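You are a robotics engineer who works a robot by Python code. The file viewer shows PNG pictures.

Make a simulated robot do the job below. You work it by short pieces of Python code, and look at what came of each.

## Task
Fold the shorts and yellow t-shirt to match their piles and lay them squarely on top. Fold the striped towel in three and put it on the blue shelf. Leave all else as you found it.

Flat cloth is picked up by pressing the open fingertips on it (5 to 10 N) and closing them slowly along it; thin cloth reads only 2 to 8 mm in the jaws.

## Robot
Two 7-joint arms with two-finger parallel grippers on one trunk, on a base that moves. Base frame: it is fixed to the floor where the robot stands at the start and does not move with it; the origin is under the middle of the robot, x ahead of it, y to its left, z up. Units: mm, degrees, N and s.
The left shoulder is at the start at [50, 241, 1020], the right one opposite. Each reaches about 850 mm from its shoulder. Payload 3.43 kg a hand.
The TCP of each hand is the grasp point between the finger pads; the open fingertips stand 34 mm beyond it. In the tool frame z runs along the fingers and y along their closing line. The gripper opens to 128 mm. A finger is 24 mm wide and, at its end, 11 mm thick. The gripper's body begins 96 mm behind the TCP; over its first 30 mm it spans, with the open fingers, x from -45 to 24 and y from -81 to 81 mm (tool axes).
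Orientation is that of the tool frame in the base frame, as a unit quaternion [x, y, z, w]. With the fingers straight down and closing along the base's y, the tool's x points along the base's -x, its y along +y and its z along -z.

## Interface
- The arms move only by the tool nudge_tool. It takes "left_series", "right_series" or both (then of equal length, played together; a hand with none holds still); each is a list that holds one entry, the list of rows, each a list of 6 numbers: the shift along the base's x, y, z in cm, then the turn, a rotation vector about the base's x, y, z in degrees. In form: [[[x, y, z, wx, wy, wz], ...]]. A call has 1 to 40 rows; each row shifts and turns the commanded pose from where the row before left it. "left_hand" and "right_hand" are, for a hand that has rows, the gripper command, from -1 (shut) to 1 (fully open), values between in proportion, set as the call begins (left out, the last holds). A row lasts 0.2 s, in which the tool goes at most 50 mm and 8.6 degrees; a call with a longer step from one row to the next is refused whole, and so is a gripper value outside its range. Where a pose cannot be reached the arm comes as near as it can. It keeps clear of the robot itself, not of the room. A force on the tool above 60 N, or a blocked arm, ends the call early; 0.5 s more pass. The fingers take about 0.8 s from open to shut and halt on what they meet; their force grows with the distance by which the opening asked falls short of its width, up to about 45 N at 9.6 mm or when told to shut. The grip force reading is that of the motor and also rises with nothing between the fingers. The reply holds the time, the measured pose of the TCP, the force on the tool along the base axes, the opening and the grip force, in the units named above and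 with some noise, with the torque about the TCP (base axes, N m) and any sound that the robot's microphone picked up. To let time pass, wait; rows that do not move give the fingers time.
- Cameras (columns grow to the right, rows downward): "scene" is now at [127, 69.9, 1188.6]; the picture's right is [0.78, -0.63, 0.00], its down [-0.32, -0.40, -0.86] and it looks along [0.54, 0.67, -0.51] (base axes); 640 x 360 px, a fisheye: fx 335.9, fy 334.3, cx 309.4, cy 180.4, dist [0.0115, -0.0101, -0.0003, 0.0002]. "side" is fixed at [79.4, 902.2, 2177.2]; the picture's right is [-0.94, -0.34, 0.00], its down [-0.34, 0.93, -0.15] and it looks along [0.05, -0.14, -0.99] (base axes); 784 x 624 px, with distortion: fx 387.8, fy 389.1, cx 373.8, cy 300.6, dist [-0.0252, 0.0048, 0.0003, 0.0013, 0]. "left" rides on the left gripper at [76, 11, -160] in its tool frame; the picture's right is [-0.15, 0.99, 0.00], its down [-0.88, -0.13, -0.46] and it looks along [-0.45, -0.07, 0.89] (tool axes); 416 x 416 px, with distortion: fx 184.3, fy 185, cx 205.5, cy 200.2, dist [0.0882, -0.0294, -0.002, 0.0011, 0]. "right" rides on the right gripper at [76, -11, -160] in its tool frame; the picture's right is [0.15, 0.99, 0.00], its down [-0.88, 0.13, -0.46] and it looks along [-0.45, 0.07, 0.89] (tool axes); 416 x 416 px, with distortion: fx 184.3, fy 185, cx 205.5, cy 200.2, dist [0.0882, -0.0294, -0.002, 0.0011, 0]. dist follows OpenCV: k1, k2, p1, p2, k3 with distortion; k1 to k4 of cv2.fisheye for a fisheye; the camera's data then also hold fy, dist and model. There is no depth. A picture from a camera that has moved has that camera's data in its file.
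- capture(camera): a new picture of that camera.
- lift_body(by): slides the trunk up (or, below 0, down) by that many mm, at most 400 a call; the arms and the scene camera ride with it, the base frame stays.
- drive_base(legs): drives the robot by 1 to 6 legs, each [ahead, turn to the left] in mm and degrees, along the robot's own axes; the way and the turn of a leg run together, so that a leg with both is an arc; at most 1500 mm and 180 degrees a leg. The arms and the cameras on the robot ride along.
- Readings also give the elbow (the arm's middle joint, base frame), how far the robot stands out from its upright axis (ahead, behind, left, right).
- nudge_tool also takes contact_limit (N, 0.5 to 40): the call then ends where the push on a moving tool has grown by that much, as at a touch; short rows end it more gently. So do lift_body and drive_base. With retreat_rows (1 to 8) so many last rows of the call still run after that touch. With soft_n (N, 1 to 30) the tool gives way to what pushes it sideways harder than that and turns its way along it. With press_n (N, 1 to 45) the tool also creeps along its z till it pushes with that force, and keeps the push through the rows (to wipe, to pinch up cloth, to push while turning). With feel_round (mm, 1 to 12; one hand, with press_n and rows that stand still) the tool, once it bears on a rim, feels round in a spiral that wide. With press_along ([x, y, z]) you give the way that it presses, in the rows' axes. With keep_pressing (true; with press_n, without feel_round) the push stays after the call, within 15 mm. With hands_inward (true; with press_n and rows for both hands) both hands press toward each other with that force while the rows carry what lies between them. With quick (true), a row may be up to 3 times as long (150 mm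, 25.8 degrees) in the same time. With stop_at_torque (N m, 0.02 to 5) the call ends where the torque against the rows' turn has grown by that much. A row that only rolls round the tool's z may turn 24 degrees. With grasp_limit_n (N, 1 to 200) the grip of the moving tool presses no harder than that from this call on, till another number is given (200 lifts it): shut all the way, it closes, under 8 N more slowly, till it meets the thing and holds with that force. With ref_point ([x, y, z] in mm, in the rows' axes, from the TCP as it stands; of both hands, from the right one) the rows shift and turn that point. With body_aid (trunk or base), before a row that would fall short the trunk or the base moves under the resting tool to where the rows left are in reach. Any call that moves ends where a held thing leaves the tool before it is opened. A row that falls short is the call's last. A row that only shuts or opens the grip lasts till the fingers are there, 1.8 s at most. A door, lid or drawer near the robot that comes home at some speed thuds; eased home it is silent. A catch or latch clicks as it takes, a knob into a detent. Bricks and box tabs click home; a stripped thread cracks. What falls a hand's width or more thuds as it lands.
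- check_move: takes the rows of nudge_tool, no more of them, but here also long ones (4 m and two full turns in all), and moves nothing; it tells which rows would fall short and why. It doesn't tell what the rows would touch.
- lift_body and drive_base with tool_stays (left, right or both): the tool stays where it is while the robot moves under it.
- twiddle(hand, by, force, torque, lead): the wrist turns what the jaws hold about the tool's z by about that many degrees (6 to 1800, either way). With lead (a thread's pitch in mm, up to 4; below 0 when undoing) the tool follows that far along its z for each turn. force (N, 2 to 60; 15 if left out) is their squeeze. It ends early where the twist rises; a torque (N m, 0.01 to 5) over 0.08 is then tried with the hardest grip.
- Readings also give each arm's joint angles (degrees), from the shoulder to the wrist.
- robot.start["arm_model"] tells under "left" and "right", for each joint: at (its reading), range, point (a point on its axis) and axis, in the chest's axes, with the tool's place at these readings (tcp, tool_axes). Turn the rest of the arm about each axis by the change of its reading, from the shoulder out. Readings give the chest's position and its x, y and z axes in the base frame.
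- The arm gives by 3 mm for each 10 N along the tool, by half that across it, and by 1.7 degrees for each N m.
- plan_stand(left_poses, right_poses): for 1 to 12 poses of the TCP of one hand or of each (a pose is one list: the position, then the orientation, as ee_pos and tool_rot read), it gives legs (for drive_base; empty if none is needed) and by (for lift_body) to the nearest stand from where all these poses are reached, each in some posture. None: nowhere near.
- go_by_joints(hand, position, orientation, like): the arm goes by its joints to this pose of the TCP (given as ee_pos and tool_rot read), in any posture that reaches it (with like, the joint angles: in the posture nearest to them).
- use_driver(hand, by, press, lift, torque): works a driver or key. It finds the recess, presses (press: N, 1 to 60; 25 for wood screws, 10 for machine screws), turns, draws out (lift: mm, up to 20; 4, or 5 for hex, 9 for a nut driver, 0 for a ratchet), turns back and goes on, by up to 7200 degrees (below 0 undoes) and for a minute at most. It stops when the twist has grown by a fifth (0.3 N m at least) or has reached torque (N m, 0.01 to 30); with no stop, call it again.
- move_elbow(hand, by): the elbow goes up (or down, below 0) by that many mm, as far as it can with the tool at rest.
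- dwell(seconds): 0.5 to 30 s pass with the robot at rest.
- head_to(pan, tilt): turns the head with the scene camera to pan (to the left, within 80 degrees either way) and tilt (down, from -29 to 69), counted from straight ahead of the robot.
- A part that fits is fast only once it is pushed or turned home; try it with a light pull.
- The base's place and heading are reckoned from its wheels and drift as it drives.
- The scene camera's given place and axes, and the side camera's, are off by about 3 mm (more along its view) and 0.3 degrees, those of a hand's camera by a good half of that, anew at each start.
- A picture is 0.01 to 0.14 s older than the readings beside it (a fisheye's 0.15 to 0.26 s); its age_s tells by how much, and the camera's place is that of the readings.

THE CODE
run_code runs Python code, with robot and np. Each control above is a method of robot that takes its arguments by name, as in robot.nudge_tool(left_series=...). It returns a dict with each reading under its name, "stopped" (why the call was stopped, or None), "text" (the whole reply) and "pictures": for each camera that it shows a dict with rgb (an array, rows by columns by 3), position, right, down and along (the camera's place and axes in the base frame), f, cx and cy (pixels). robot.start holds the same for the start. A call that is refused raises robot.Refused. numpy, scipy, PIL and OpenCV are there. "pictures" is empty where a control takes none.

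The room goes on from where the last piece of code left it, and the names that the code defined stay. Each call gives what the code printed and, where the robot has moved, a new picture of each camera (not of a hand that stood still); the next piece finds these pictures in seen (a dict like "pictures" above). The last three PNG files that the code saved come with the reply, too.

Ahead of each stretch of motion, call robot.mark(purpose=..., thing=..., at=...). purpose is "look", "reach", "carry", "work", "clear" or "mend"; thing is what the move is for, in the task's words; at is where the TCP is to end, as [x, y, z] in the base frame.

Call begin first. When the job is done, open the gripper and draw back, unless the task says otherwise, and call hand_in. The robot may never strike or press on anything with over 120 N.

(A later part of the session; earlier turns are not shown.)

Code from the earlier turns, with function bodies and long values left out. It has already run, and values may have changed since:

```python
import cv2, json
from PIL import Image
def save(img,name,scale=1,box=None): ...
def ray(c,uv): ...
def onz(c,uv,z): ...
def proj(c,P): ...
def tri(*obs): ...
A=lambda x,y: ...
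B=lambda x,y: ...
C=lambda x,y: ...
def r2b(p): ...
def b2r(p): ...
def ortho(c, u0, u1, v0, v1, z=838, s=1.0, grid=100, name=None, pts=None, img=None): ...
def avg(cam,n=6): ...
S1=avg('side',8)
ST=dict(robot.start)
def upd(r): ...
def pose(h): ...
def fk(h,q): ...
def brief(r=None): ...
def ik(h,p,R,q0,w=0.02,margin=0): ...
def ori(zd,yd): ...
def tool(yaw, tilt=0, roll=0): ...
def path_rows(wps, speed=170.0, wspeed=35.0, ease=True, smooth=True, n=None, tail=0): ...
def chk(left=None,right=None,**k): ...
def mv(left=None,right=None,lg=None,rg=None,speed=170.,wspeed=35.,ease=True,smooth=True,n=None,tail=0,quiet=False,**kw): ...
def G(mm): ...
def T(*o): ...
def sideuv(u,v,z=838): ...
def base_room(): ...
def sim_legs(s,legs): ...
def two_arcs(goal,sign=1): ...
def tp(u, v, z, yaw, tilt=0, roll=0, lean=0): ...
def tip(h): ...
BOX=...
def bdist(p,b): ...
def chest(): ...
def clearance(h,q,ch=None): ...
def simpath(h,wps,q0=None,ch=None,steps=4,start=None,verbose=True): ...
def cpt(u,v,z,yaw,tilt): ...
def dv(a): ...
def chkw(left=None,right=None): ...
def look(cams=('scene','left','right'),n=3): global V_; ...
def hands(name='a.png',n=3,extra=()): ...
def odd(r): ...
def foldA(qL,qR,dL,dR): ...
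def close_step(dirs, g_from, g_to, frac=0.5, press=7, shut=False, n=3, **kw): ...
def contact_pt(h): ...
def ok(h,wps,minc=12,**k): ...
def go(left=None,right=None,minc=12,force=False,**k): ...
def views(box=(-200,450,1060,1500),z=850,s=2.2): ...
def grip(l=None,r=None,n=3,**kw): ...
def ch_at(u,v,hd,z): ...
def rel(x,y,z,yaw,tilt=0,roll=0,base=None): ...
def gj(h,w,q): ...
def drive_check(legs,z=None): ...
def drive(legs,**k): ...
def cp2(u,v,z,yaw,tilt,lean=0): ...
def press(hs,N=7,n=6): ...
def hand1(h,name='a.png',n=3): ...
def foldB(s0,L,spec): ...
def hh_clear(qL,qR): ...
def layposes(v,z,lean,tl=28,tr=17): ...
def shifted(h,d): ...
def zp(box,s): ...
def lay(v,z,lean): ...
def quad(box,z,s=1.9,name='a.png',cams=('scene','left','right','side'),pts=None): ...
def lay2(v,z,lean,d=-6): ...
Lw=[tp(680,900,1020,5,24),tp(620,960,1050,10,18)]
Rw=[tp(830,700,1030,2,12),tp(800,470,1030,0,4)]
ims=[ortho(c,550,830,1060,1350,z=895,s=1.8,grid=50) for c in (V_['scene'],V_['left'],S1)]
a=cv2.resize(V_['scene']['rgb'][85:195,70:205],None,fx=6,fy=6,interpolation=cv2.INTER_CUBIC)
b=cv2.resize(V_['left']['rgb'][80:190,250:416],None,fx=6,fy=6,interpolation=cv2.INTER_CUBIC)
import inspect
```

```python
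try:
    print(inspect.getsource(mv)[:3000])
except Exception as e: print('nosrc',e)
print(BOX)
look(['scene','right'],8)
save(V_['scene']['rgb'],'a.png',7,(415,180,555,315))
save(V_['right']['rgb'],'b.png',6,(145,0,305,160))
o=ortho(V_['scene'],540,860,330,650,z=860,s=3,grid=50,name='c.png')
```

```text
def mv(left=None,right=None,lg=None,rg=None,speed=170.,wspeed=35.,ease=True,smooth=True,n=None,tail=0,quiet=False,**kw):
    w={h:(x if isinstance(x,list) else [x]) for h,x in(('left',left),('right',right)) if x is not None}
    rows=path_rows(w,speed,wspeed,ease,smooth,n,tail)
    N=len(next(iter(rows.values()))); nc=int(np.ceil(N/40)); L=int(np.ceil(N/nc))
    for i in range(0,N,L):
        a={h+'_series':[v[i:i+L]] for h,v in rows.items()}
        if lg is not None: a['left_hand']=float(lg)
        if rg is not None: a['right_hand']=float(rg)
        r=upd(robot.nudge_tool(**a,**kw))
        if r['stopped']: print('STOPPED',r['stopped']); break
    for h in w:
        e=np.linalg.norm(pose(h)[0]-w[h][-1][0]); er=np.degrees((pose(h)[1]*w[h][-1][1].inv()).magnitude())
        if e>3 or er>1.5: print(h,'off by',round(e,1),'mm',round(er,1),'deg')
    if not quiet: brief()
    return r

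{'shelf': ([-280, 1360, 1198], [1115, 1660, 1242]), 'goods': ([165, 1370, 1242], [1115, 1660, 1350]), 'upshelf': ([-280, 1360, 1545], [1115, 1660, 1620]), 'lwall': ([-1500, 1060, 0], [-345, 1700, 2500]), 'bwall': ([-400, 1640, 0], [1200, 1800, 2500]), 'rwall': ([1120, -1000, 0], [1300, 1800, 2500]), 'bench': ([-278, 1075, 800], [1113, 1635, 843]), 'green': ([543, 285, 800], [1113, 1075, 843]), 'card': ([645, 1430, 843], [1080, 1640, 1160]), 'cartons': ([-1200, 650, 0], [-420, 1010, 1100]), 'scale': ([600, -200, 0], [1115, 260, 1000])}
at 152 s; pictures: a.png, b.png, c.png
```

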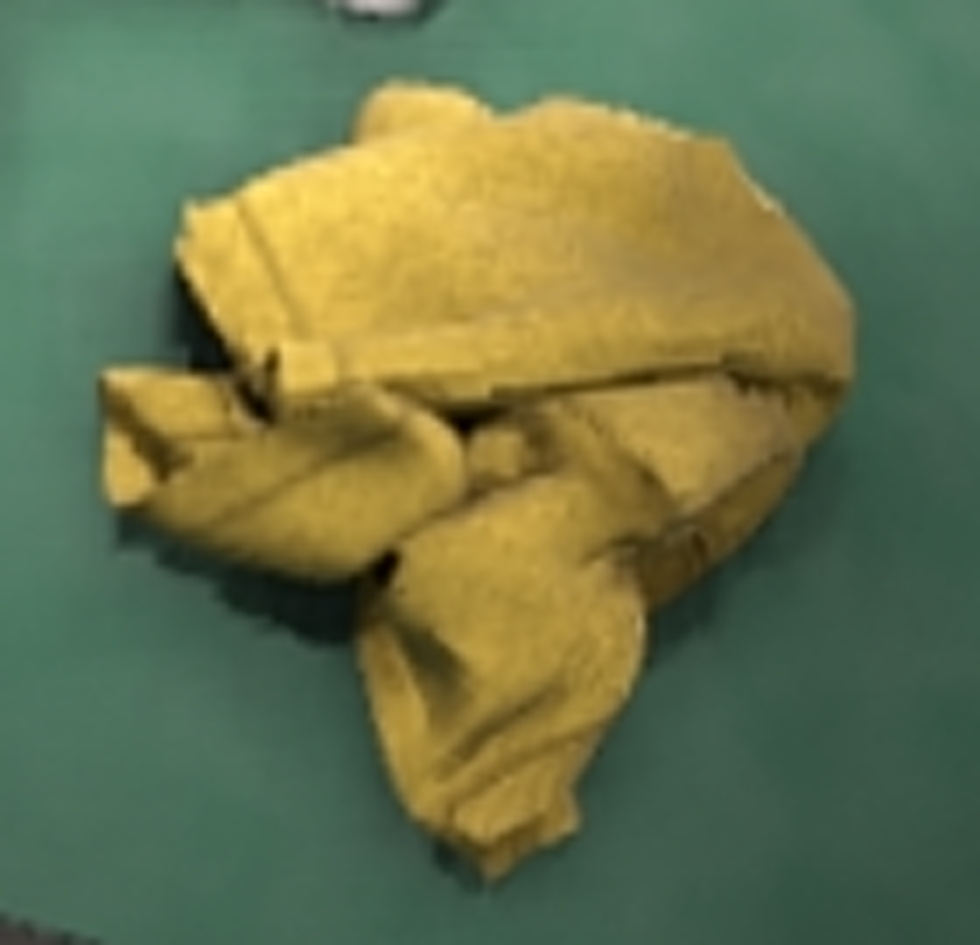

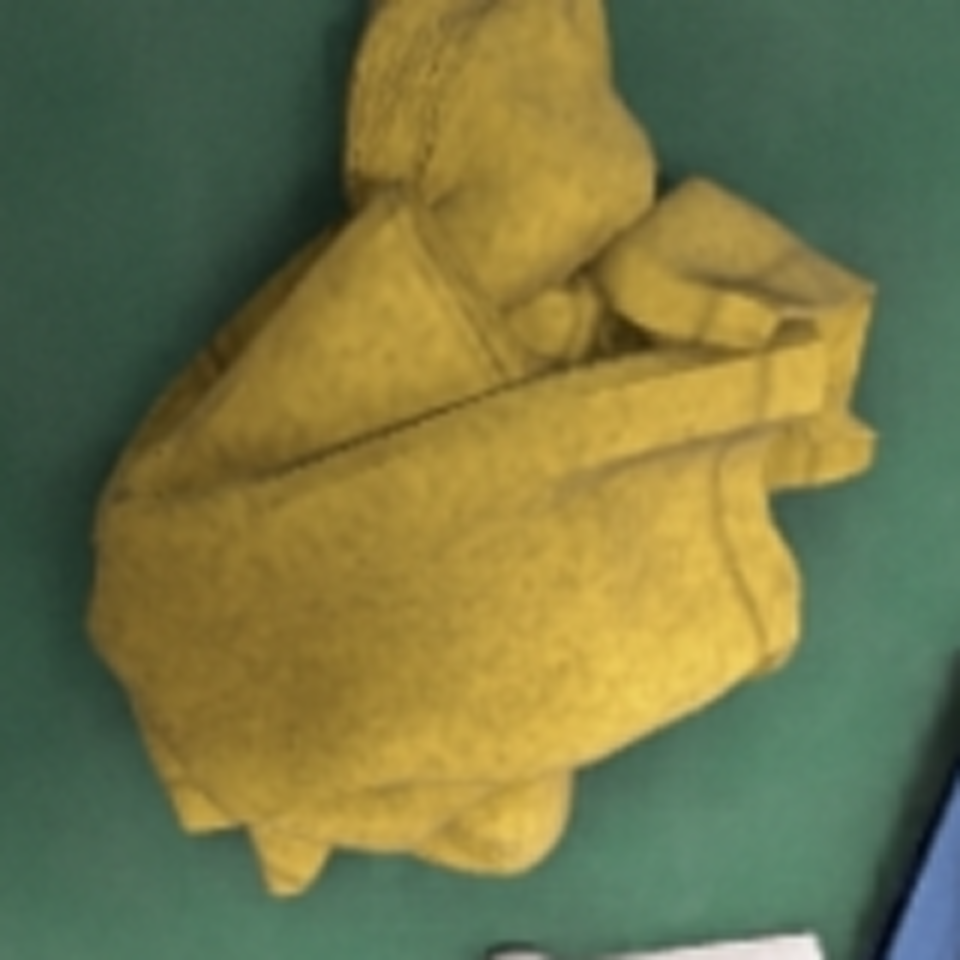

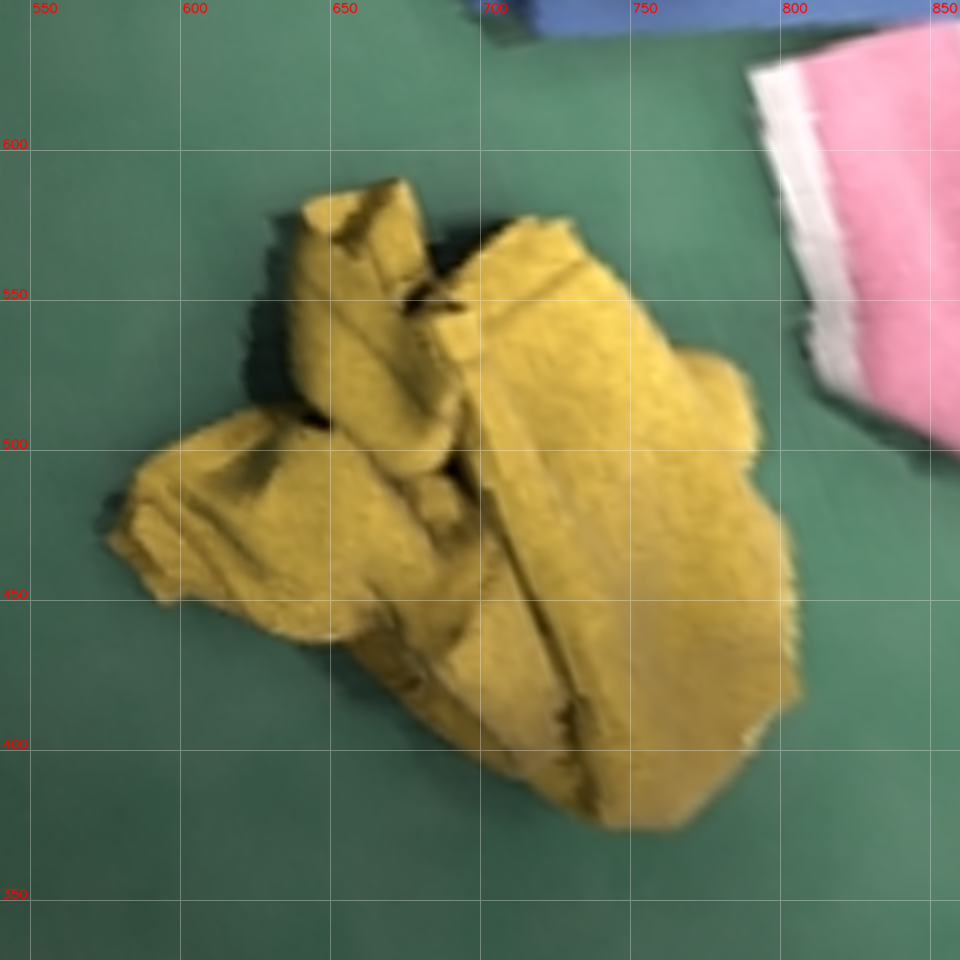

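```python
for tilt in (0,10,20):
    print('tilt',tilt)
    w=[tp(680,465,990,0,tilt),tp(605,465,900,0,tilt),cp2(612,465,842,0,tilt),tp(640,470,1000,5,25),tp(700,480,1200,10,55),tp(760,500,1400,15,80),tp(760,520,1500,18,85)]
    simpath('right',w)
print(chkw(None,w))
print(T(('scene',(415+495/7,180+860/7)),('right',(145+480/6,0))) if False else '')
c=V_['scene']; print(b2r(c['position']))
```

```text
tilt 0
right q [ 85  73 -76 126  94 -99  71] err 0.0 elb [ 565.  191. 1213.] (156, 'scale', 'elbow')
right q [ 73  78 -84 141  79 -86  81] err 0.0 elb [ 538.  173. 1196.] (128, 'scale', 'body')
right q [ 66  76 -90 136  69 -78  80] err 0.0 elb [ 545.  180. 1179.] (113, 'scale', 'fore')
right q [ 117   77 -107  144   83  -88   79] err 51.8 elb [ 539.  175. 1253.] (125, 'scale', 'body')
right q [ 164   77 -114  144   90  -91   71] err 56.2 elb [ 492.  159. 1299.] (215, 'scale', 'body')
right q [ 170   74 -110  136   74  -79   64] err 22.7 elb [ 484.  161. 1316.] (257, 'scale', 'upper')
right q [ 170   65 -105  121   78  -75   58] err 0.0 elb [ 484.  183. 1364.] (272, 'scale', 'upper')
tilt 10
right q [ 85  76 -76 136  86 -95  76] err 0.0 elb [ 549.  179. 1215.] (158, 'scale', 'elbow')
right q [  88   77 -103  144   70  -82   87] err 23.2 elb [ 544.  176. 1210.] (131, 'scale', 'body')
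right q [  86   76 -115  142   55  -74   91] err 16.4 elb [ 550.  180. 1203.] (124, 'scale', 'body')
right q [ 123   77 -113  144   83  -87   80] err 51.8 elb [ 538.  175. 1260.] (126, 'scale', 'body')
right q [ 163   77 -113  144   90  -91   71] err 56.2 elb [ 493.  159. 1298.] (215, 'scale', 'body')
right q [ 170   74 -110  136   74  -79   64] err 22.7 elb [ 484.  161. 1316.] (257, 'scale', 'upper')
right q [ 170   65 -105  121   78  -75   58] err 0.0 elb [ 484.  183. 1364.] (272, 'scale', 'upper')
tilt 20
right q [ 87  79 -80 144  76 -92  82] err 3.9 elb [ 537.  171. 1217.] (158, 'scale', 'elbow')
right q [  97   72 -118  144   60  -78   95] err 56.6 elb [ 565.  192. 1223.] (137, 'scale', 'body')
right q [  85   73 -121  144   40  -74  101] err 49.1 elb [ 562.  189. 1198.] (107, 'green', 'body')
right q [ 121   77 -111  144   83  -87   80] err 53.5 elb [ 538.  175. 1257.] (131, 'scale', 'body')
right q [ 165   77 -114  144   90  -91   71] err 56.2 elb [ 492.  159. 1299.] (215, 'scale', 'body')
right q [ 170   74 -110  136   74  -79   64] err 22.7 elb [ 484.  161. 1316.] (258, 'scale', 'upper')
right q [ 170   65 -105  121   78  -75   58] err 0.0 elb [ 484.  183. 1364.] (272, 'scale', 'upper')
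right hand would fall short: row 1, 2, 3, 4, 5, 6, 7 (row 1: joint 4 at its end (1 is at the shoulder); short by 4.0 mm and 1.0 degrees; another posture of the arm reaches the last pose; with body_aid the robot looks for a place from which the rows are in reach)
right hand would fall short: row 1, 2, 3, 4, 5, 6, 7 (row 1: joint 4 at its end (1 is at the shoulder); short by 4.0 mm and 1.0 degrees; another posture of the arm reaches the last pose; with body_aid the robot looks for a place from which the rows are in reach)

[ 381.61999185  694.24757963 1352.3       ]
at 152 s; pictures: scene, side
```

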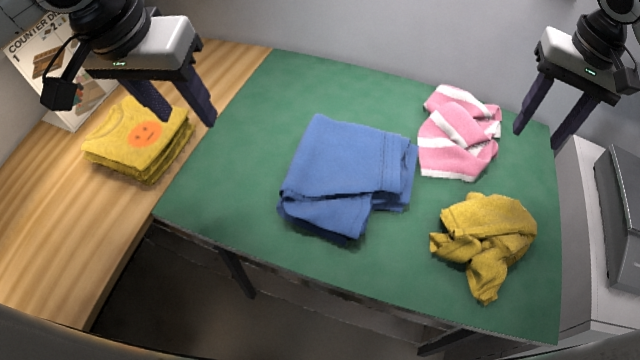

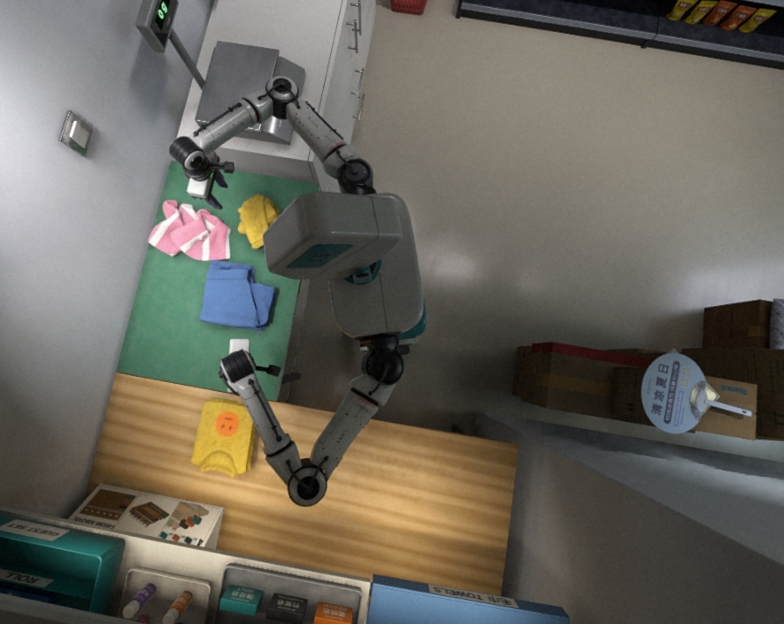

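```python
legs=[[-210,30]]
s=sim_legs(base_room(),legs); print(s, drive_check(legs))
ch=ch_at(*s,1218)
pR=b2r(tip('right')) if False else tip('right'); print(pR)
b=base_room()
def torel(p,b): 
    d=np.array(p[:2])-b[:2]; return np.array([d@dv(b[2]),d@dv(b[2]+90),p[2]])
rr=torel([799.5,469.5,1028.9],b); rl=torel([620,959.8,1049.7],b); print(rr,rl)
st=rel(*rr,-18,4,base=s)
for yaw in (0,15):
    w=[tp(610,500,960,yaw+5,10),tp(603,465,900,yaw,12),cp2(608,465,842,yaw,12),tp(620,470,1000,yaw,15),tp(650,490,1200,15,40),tp(660,550,1400,25,65),tp(600,720,1500,38,75),rel(520,-80,1500,10,75,base=s)]
    q=simpath('right',w,ch=ch,start=st)
print(b2r(w[-1][0]))
```

```text
drive to [ 75. 535.  48.] arms (131, 'shelf', 'elbow', 'left') body 81
[ 74.80773081 534.7936214   48.        ] True
[ 799.45276717  469.47069023 1028.88395062]
[ 468.51123799 -339.77340346 1028.9       ] [ 449.30762566  181.99815697 1049.7       ]
right q [ 81  95 -80 131  82 -89  80] err 0.0 elb [ 515.  199. 1222.] (159, 'scale', 'elbow')
right q [ 75 101 -89 135  70 -77  86] err 0.0 elb [ 491.  177. 1229.] (129, 'scale', 'body')
right q [ 70  96 -95 128  63 -68  87] err 0.0 elb [ 508.  192. 1221.] (124, 'scale', 'body')
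right q [ 84 100 -75 135  82 -94  81] err 0.0 elb [ 492.  177. 1227.] (127, 'scale', 'body')
right q [ 102   92  -52  134   85 -113   65] err 0.0 elb [ 519.  204. 1231.] (185, 'scale', 'elbow')
right q [ 145   74  -77  121   76 -110   54] err 0.1 elb [ 542.  256. 1306.] (196, 'scale', 'elbow')
right q [143  49 -78 107  70 -98  59] err 0.0 elb [ 537.  359. 1396.] (276, 'scale', 'upper')
right q [137  31 -75  99  71 -84  61] err 0.0 elb [ 517.  449. 1424.] (333, 'scale', 'upper')
right q [ 81  97 -80 131  83 -86  63] err 0.0 elb [ 506.  189. 1224.] (159, 'scale', 'elbow')
right q [ 75 104 -90 135  71 -73  68] err 0.0 elb [ 479.  166. 1232.] (118, 'scale', 'body')
right q [ 71  99 -97 128  63 -64  70] err 0.0 elb [ 500.  184. 1225.] (116, 'scale', 'body')
right q [ 84 105 -75 135  84 -89  63] err 0.0 elb [ 475.  163. 1229.] (117, 'scale', 'body')
right q [ 101   92  -51  134   85 -113   65] err 0.0 elb [ 519.  204. 1231.] (185, 'scale', 'elbow')
right q [ 145   74  -77  121   76 -110   54] err 0.1 elb [ 542.  256. 1306.] (196, 'scale', 'elbow')
right q [143  49 -78 107  70 -98  59] err 0.0 elb [ 537.  359. 1396.] (276, 'scale', 'upper')
right q [137  31 -75  99  71 -84  61] err 0.0 elb [ 517.  449. 1424.] (333, 'scale', 'upper')
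[ 464.80390024  839.84732917 1508.79984753]
at 152 s; pictures: none, as the robot has not moved
```

```python
robot.mark(purpose='reach',thing='yellow t-shirt',at=[float(x) for x in cp2(608,465,842,0,12)[0]])
drive([[-210,30]])
r=go(None,[tp(612,520,985,10,8),tp(600,467,925,0,12)],rg=G(84),speed=200)
look(['right','side'],4)
save(V_['right']['rgb'],'a.png',2.4)
o=ortho(V_['right'],520,840,330,650,z=860,s=3,grid=50,name='b.png')
```

```text
drive to [ 75. 535.  48.] arms (131, 'shelf', 'elbow', 'left') body 81
left room [ 230.6  984.9 1082.2] tip [ 238.7  991.6 1049.9] z [ 0.24  0.2  -0.95] y [-0.64  0.77  0.  ] F [0.2, 0.2, 0.4] gap 59.8 gf 0.1 
    q [100.6, 50.9, -84.3, 121.2, 87.0, -90.1, 62.2] elb [-104. 1039. 1259.]
right room [ 636.2  655.1 1063.9] tip [ 638.3  656.2 1030. ] z [ 0.06  0.03 -1.  ] y [-0.5   0.87 -0.  ] F [-0.9, 0.4, 1.8] gap 60.1 gf 0.0 
    q [89.5, 61.1, -74.7, 100.7, 89.0, -102.6, 57.4] elb [ 591.  358. 1222.]
base room [ 71.2 534.7] hd 48.0 chest z 1218.0 out [510.0, 280.0, 530.0, 570.0] stopped None t 154.6
right sim: err 0.0 clear (140, 'scale', 'body') q [ 78 101 -86 136  74 -81  84]
every row is in reach
left room [ 230.5  984.9 1082.1] tip [ 238.6  991.6 1049.7] z [ 0.24  0.2  -0.95] y [-0.64  0.77 -0.  ] F [0.6, 0.2, 0.5] gap 59.8 gf 0.0 
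    q [100.6, 50.9, -84.3, 121.2, 87.0, -90.1, 62.2] elb [-105. 1039. 1259.]
right room [592.2 466.8 957.6] tip [599.2 466.7 924.3] z [ 0.21 -0.   -0.98] y [ 0.  1. -0.] F [0.1, -0.2, 2.5] gap 83.9 gf 0.0 
    q [73.5, 101.2, -82.2, 135.8, 74.0, -80.8, 85.0] elb [ 488.  175. 1232.]
base room [ 70.9 534.5] hd 48.0 chest z 1218.0 out [470.0, 280.0, 530.0, 610.0] stopped None t 156.5
at 157 s; pictures: scene, right, left, side, a.png, b.png
```

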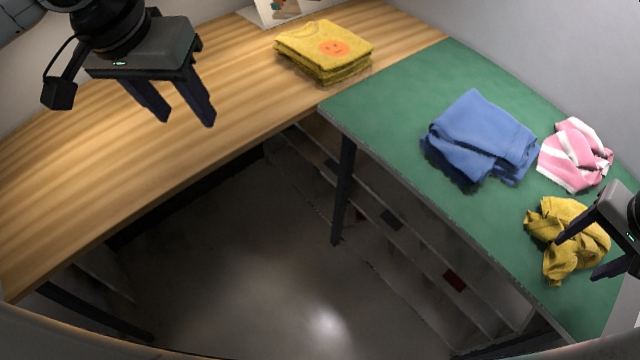

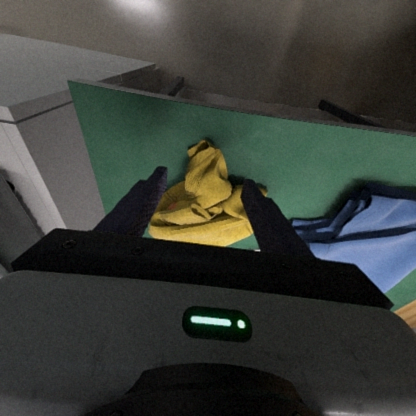

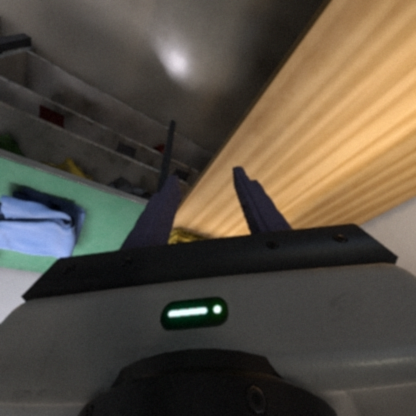

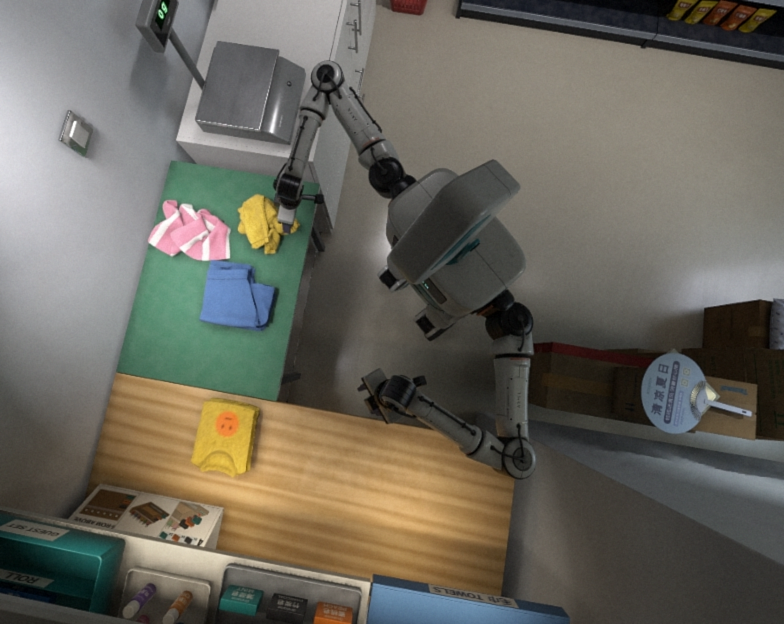

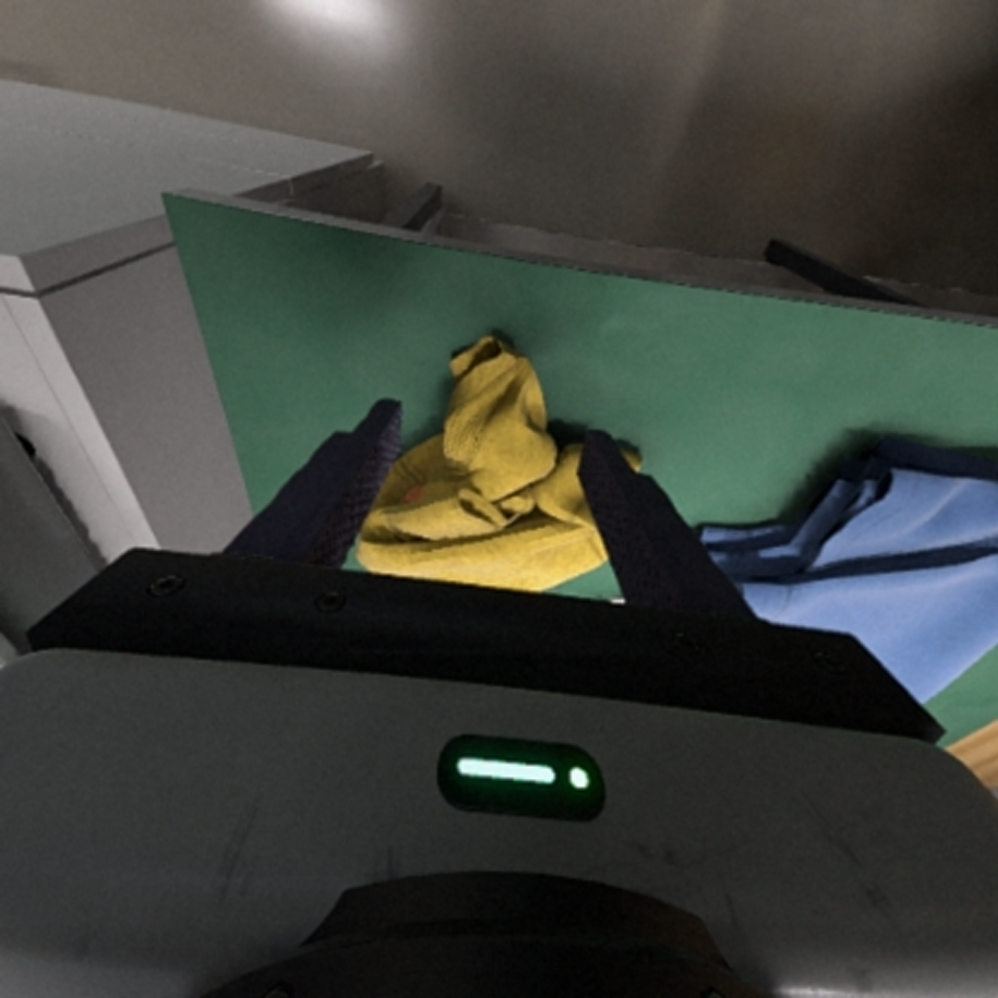

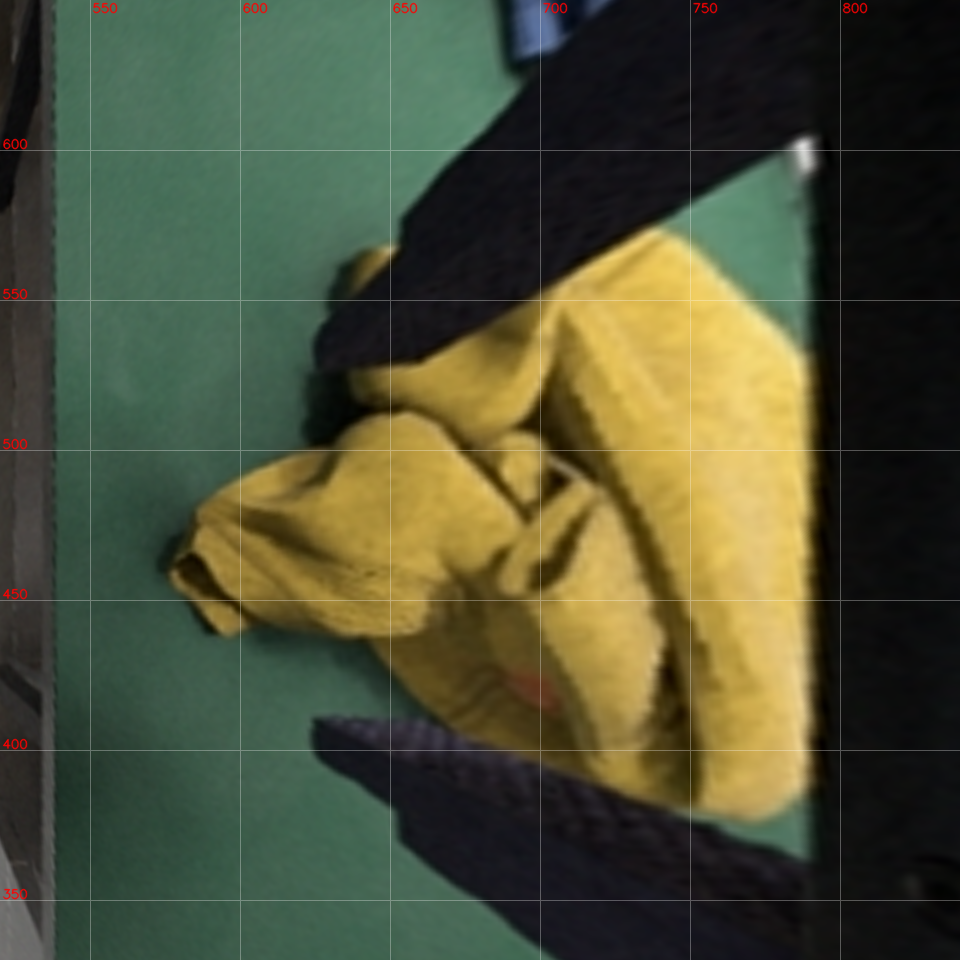

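```python
r=go(None,[cp2(594,467,844,0,12)],speed=110,quiet=True,force=True)
press(['right'],5,4); print(tip('right'), ST.get('right_force'))
close_step({'right':None},84,40,press=5)
close_step({'right':None},40,0,shut=True,press=5,n=5,grasp_limit_n=35)
brief()
```

```text
right sim: err 0.0 clear (126, 'green', 'body') q [ 66  96 -92 130  62 -68  90]
every row is in reach
[606.1607547  467.7822176  842.97233701] None
left room [ 230.2  984.8 1082.2] tip [ 238.3  991.5 1049.9] z [ 0.24  0.2  -0.95] y [-0.64  0.77  0.  ] F [0.6, -0.3, -0.4] gap 59.8 gf 0.1 
    q [100.6, 50.9, -84.3, 121.2, 87.0, -90.1, 62.2] elb [-105. 1039. 1259.]
right room [598.9 467.6 875.7] tip [606.1 467.6 842.5] z [ 0.21  0.   -0.98] y [-0.  1.  0.] F [-1.1, -0.9, 6.4] gap 6.1 gf 31.8 
    q [64.0, 95.9, -90.8, 130.1, 61.1, -67.6, 90.0] elb [ 507.  194. 1223.]
base room [ 70.9 534.5] hd 48.0 chest z 1218.0 out [470.0, 280.0, 530.0, 610.0] stopped None t 164.0
at 164 s; pictures: scene, right, side
```

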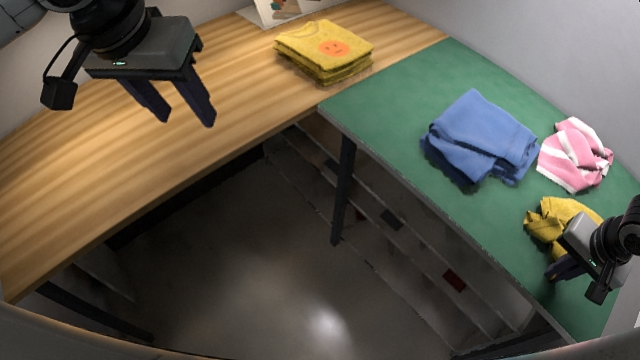

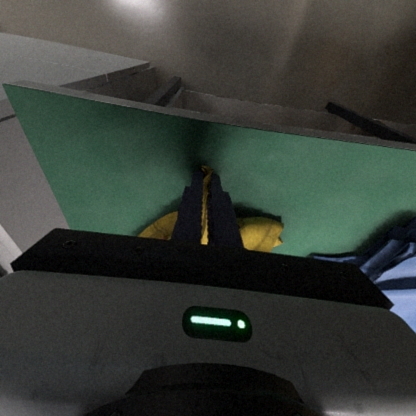

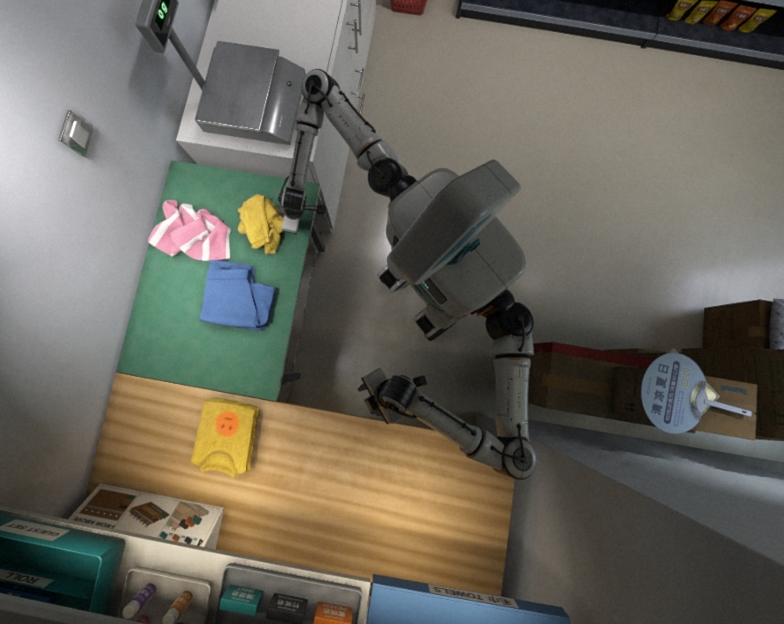

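```python
w=[tp(620,468,1000,0,16),tp(655,480,1200,12,44),tp(670,510,1380,20,66),tp(660,545,1480,26,76)]
robot.mark(purpose='carry',thing='yellow t-shirt',at=[float(x) for x in w[-1][0]])
r=go(None,w,speed=220)
upd(robot.head_to(pan=-18,tilt=28))
look(['scene','left','side'],3)
save(V_['scene']['rgb'],'a.png',2)
```

```text
right sim: err 0.1 clear (128, 'scale', 'body') q [ 147   71  -73  116   69 -107   47]
every row is in reach
left room [ 230.6  984.7 1082.1] tip [ 238.6  991.4 1049.7] z [ 0.24  0.2  -0.95] y [-0.64  0.77 -0.  ] F [0.7, 1.2, -1.0] gap 59.8 gf 0.0 
    q [100.6, 50.8, -84.3, 121.2, 87.1, -90.2, 62.2] elb [-105. 1039. 1258.]
right room [ 630.7  530.4 1487.1] tip [ 660.4  544.8 1478.8] z [ 0.87  0.42 -0.24] y [-0.44  0.9   0.  ] F [-1.3, -1.6, 0.7] gap 5.8 gf 43.8 
    q [144.1, 70.4, -69.7, 116.1, 68.2, -108.2, 47.3] elb [ 540.  267. 1320.]
base room [ 70.9 534.5] hd 48.0 chest z 1217.4 out [470.0, 280.0, 530.0, 590.0] stopped None t 169.1
at 171 s; pictures: scene, right, side, a.png
```

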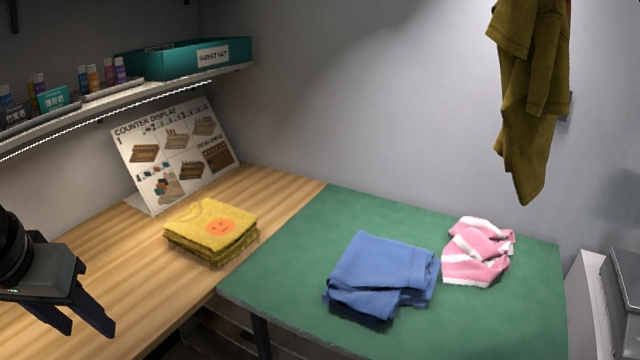

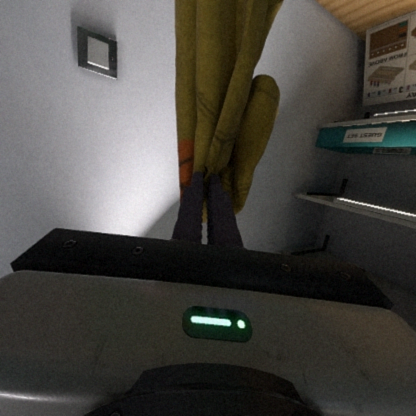

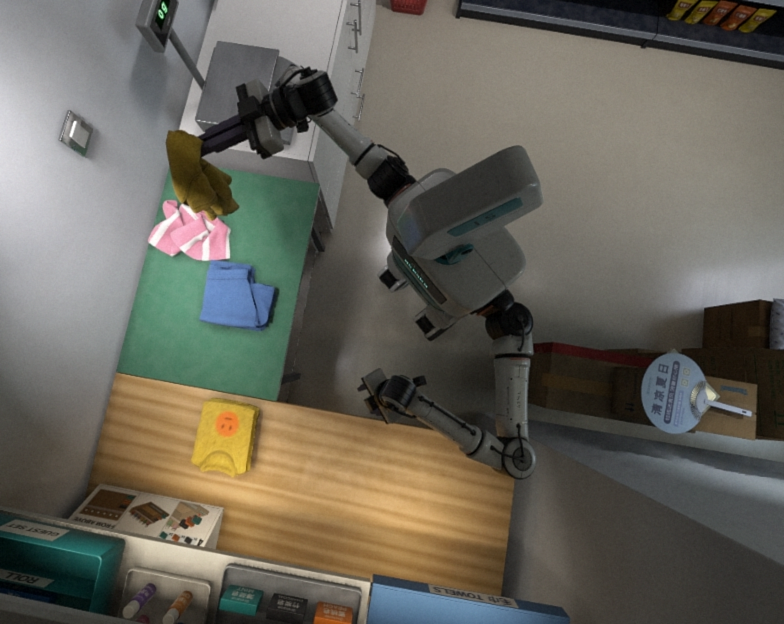

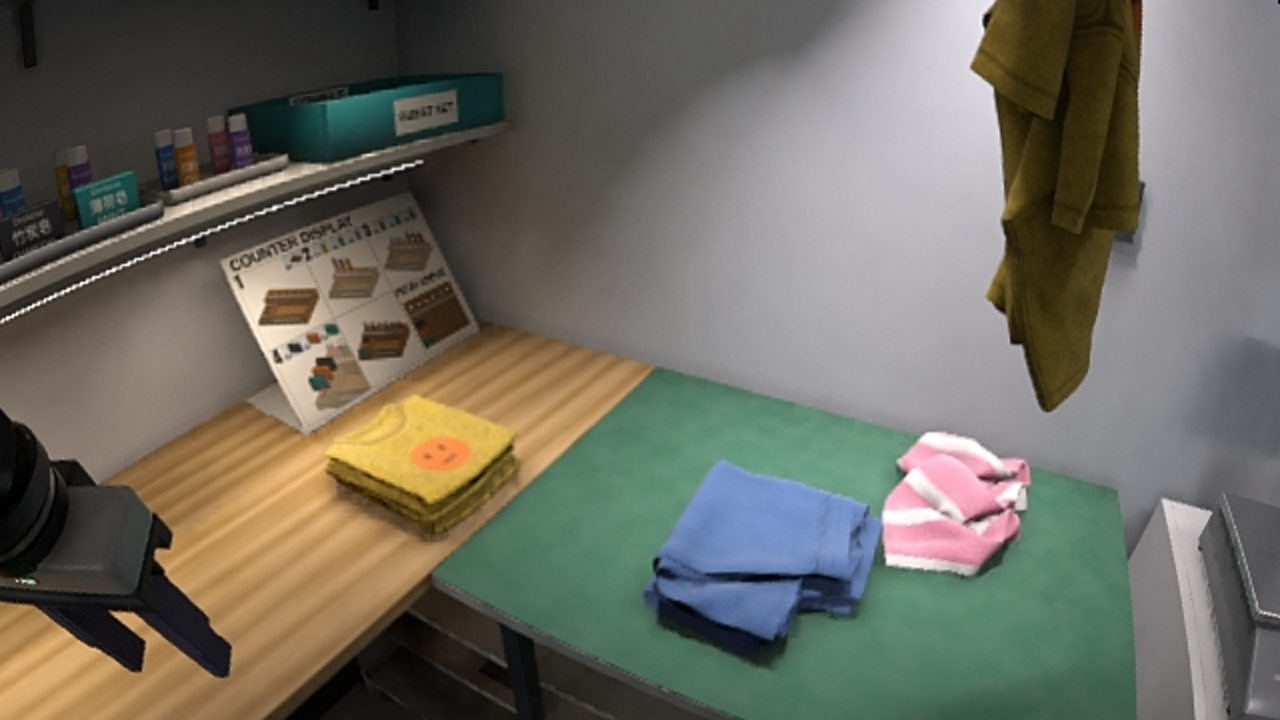

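```python
wR=[tp(610,700,1490,42,76),rel(510,-40,1490,14,76)]
wL=[rel(440,225,1060,-32,40),rel(430,190,1090,-55,72)]
qR=simpath('right',wR); qL=simpath('left',wL); print(hh_clear(qL,qR))
robot.mark(purpose='carry',thing='yellow t-shirt',at=[float(x) for x in wR[-1][0]])
r=go(wL,wR,speed=200,lg=G(70))
if r:
    upd(robot.head_to(pan=-4,tilt=22))
    look(['scene','left','right','side'],6)
    save(V_['scene']['rgb'],'a.png',3,(200,0,460,360))
    save(V_['left']['rgb'][::-1,::-1],'b.png',2.4)
```

```text
right q [137  56 -71 111  70 -96  53] err 0.0 elb [ 550.  338. 1362.] (276, 'scale', 'upper')
right q [134  28 -71 101  68 -85  63] err 0.0 elb [ 513.  472. 1418.] (319, 'scale', 'upper')
left q [ 95  84 -83 137  83 -61  25] err 0.0 elb [-266.  976. 1224.] (55, 'lwall', 'elbow')
left q [ 100   99 -109  132  140  -24  -62] err 0.0 elb [-322.  920. 1206.] (59, 'lwall', 'elbow')
416.0
left sim: err 0.0 clear (55, 'lwall', 'elbow') q [  99   99 -108  132  141  -24  -62]
right sim: err 0.0 clear (276, 'scale', 'upper') q [134  28 -71 101  68 -85  63]
every row is in reach
left room [ 186.   985.5 1100.9] tip [ 218.1  981.7 1090.4] z [ 0.94 -0.11 -0.31] y [0.12 0.99 0.  ] F [-0.8, 2.8, -0.8] gap 69.8 gf 0.0 
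    q [92.5, 98.3, -102.3, 131.8, 143.1, -23.0, -64.7] elb [-321.  921. 1213.]
right room [ 426.5  857.8 1498.1] tip [ 441.8  887.  1489.9] z [ 0.45  0.86 -0.24] y [-0.89  0.46  0.  ] F [-1.0, -2.2, 0.5] gap 5.8 gf 43.1 
    q [133.9, 28.3, -71.7, 101.3, 68.6, -84.1, 63.5] elb [ 514.  470. 1418.]
base room [ 70.9 534.5] hd 48.0 chest z 1218.4 out [520.0, 280.0, 610.0, 440.0] stopped None t 173.7
at 176 s; pictures: scene, right, left, side, a.png, b.png
```

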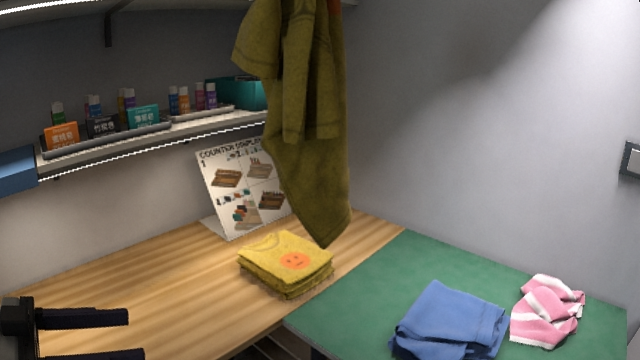

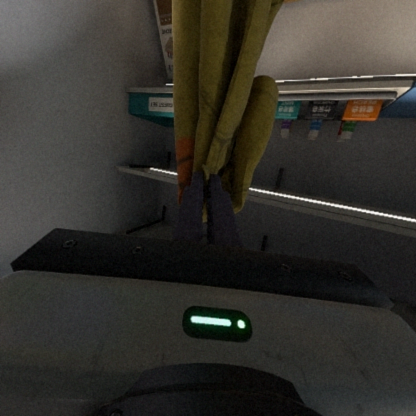

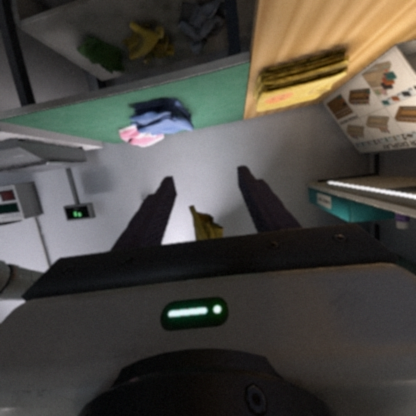

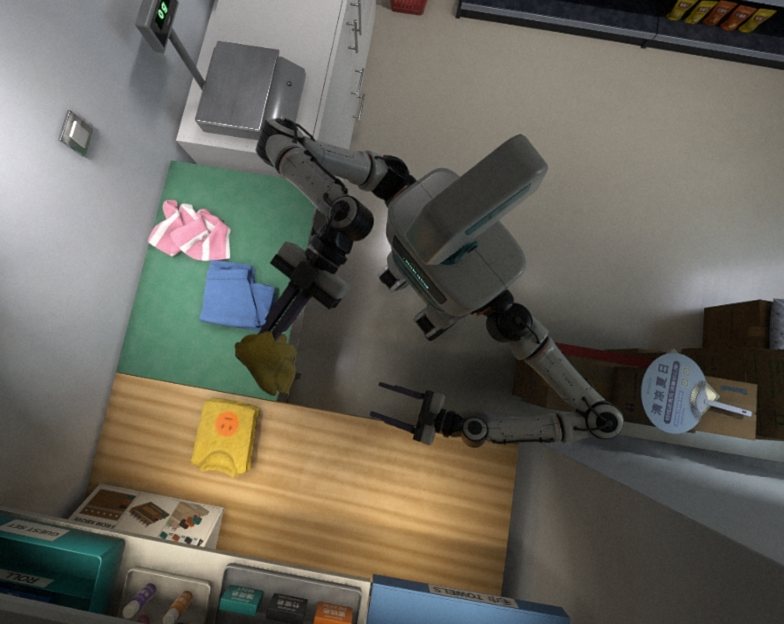

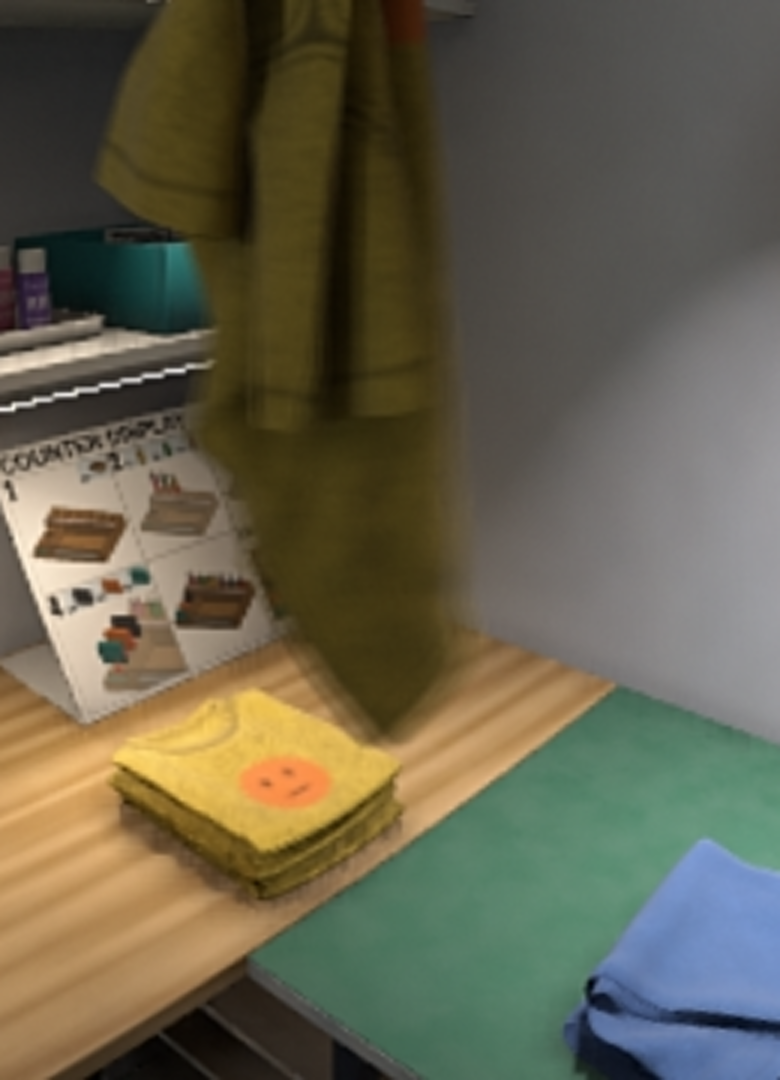

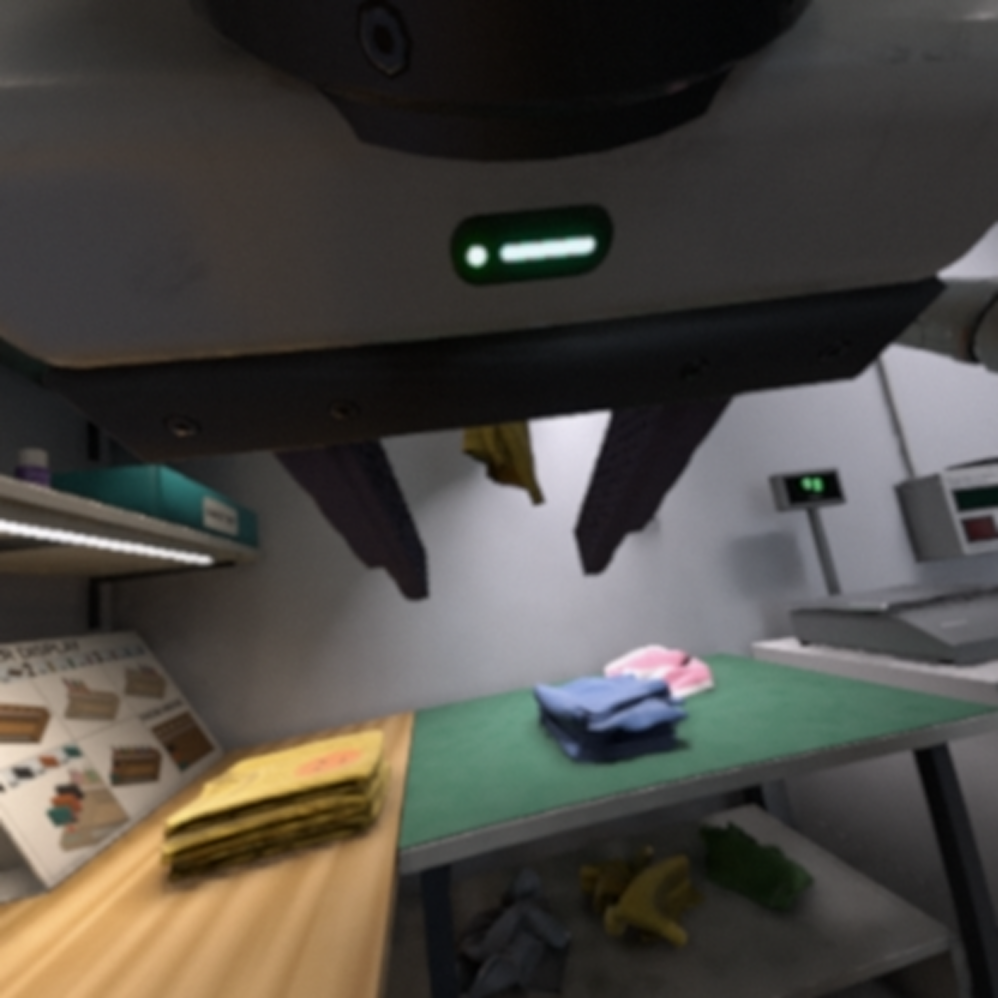

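```python
upd(robot.dwell(seconds=2))
look(['scene','left','right','side'],6)
def gam(img,g=0.6): return (255*(np.clip(img/255.,0,1))**g).astype(np.uint8)
save(gam(V_['scene']['rgb']),'a.png',4,(210,0,390,260))
save(gam(V_['left']['rgb']),'b.png',12,(175,190,245,250))
save(gam(V_['right']['rgb']),'c.png',4,(150,0,310,240))
print(T(('scene',(326,247)),('left',(190,206))))
```

```text
Traceback (most recent call last):
  File "code67", line 7, in <module>
    print(T(('scene',(326,247)),('left',(190,206))))
          ~^^^^^^^^^^^^^^^^^^^^^^^^^^^^^^^^^^^^^^^^
  File "code9", line 3, in T
    p,e=tri(*o); return b2r(p).round(0),e
        ~~~^^^^
  File "code2", line 41, in tri
    d=ray(c,uv)[0]; M=np.eye(3)-np.outer(d,d); A+=M; b+=M@c['position']; L.append((M,c['position']))
      ~~~^^^^^^
  File "code2", line 4, in ray
    K=np.array([[c['f'],0,c['cx']],[0,c['fy'],c['cy']],[0,0,1]])
                 ~^^^^^
TypeError: string indices must be integers, not 'str'
at 178 s; pictures: scene, side, a.png, b.png, c.png
```

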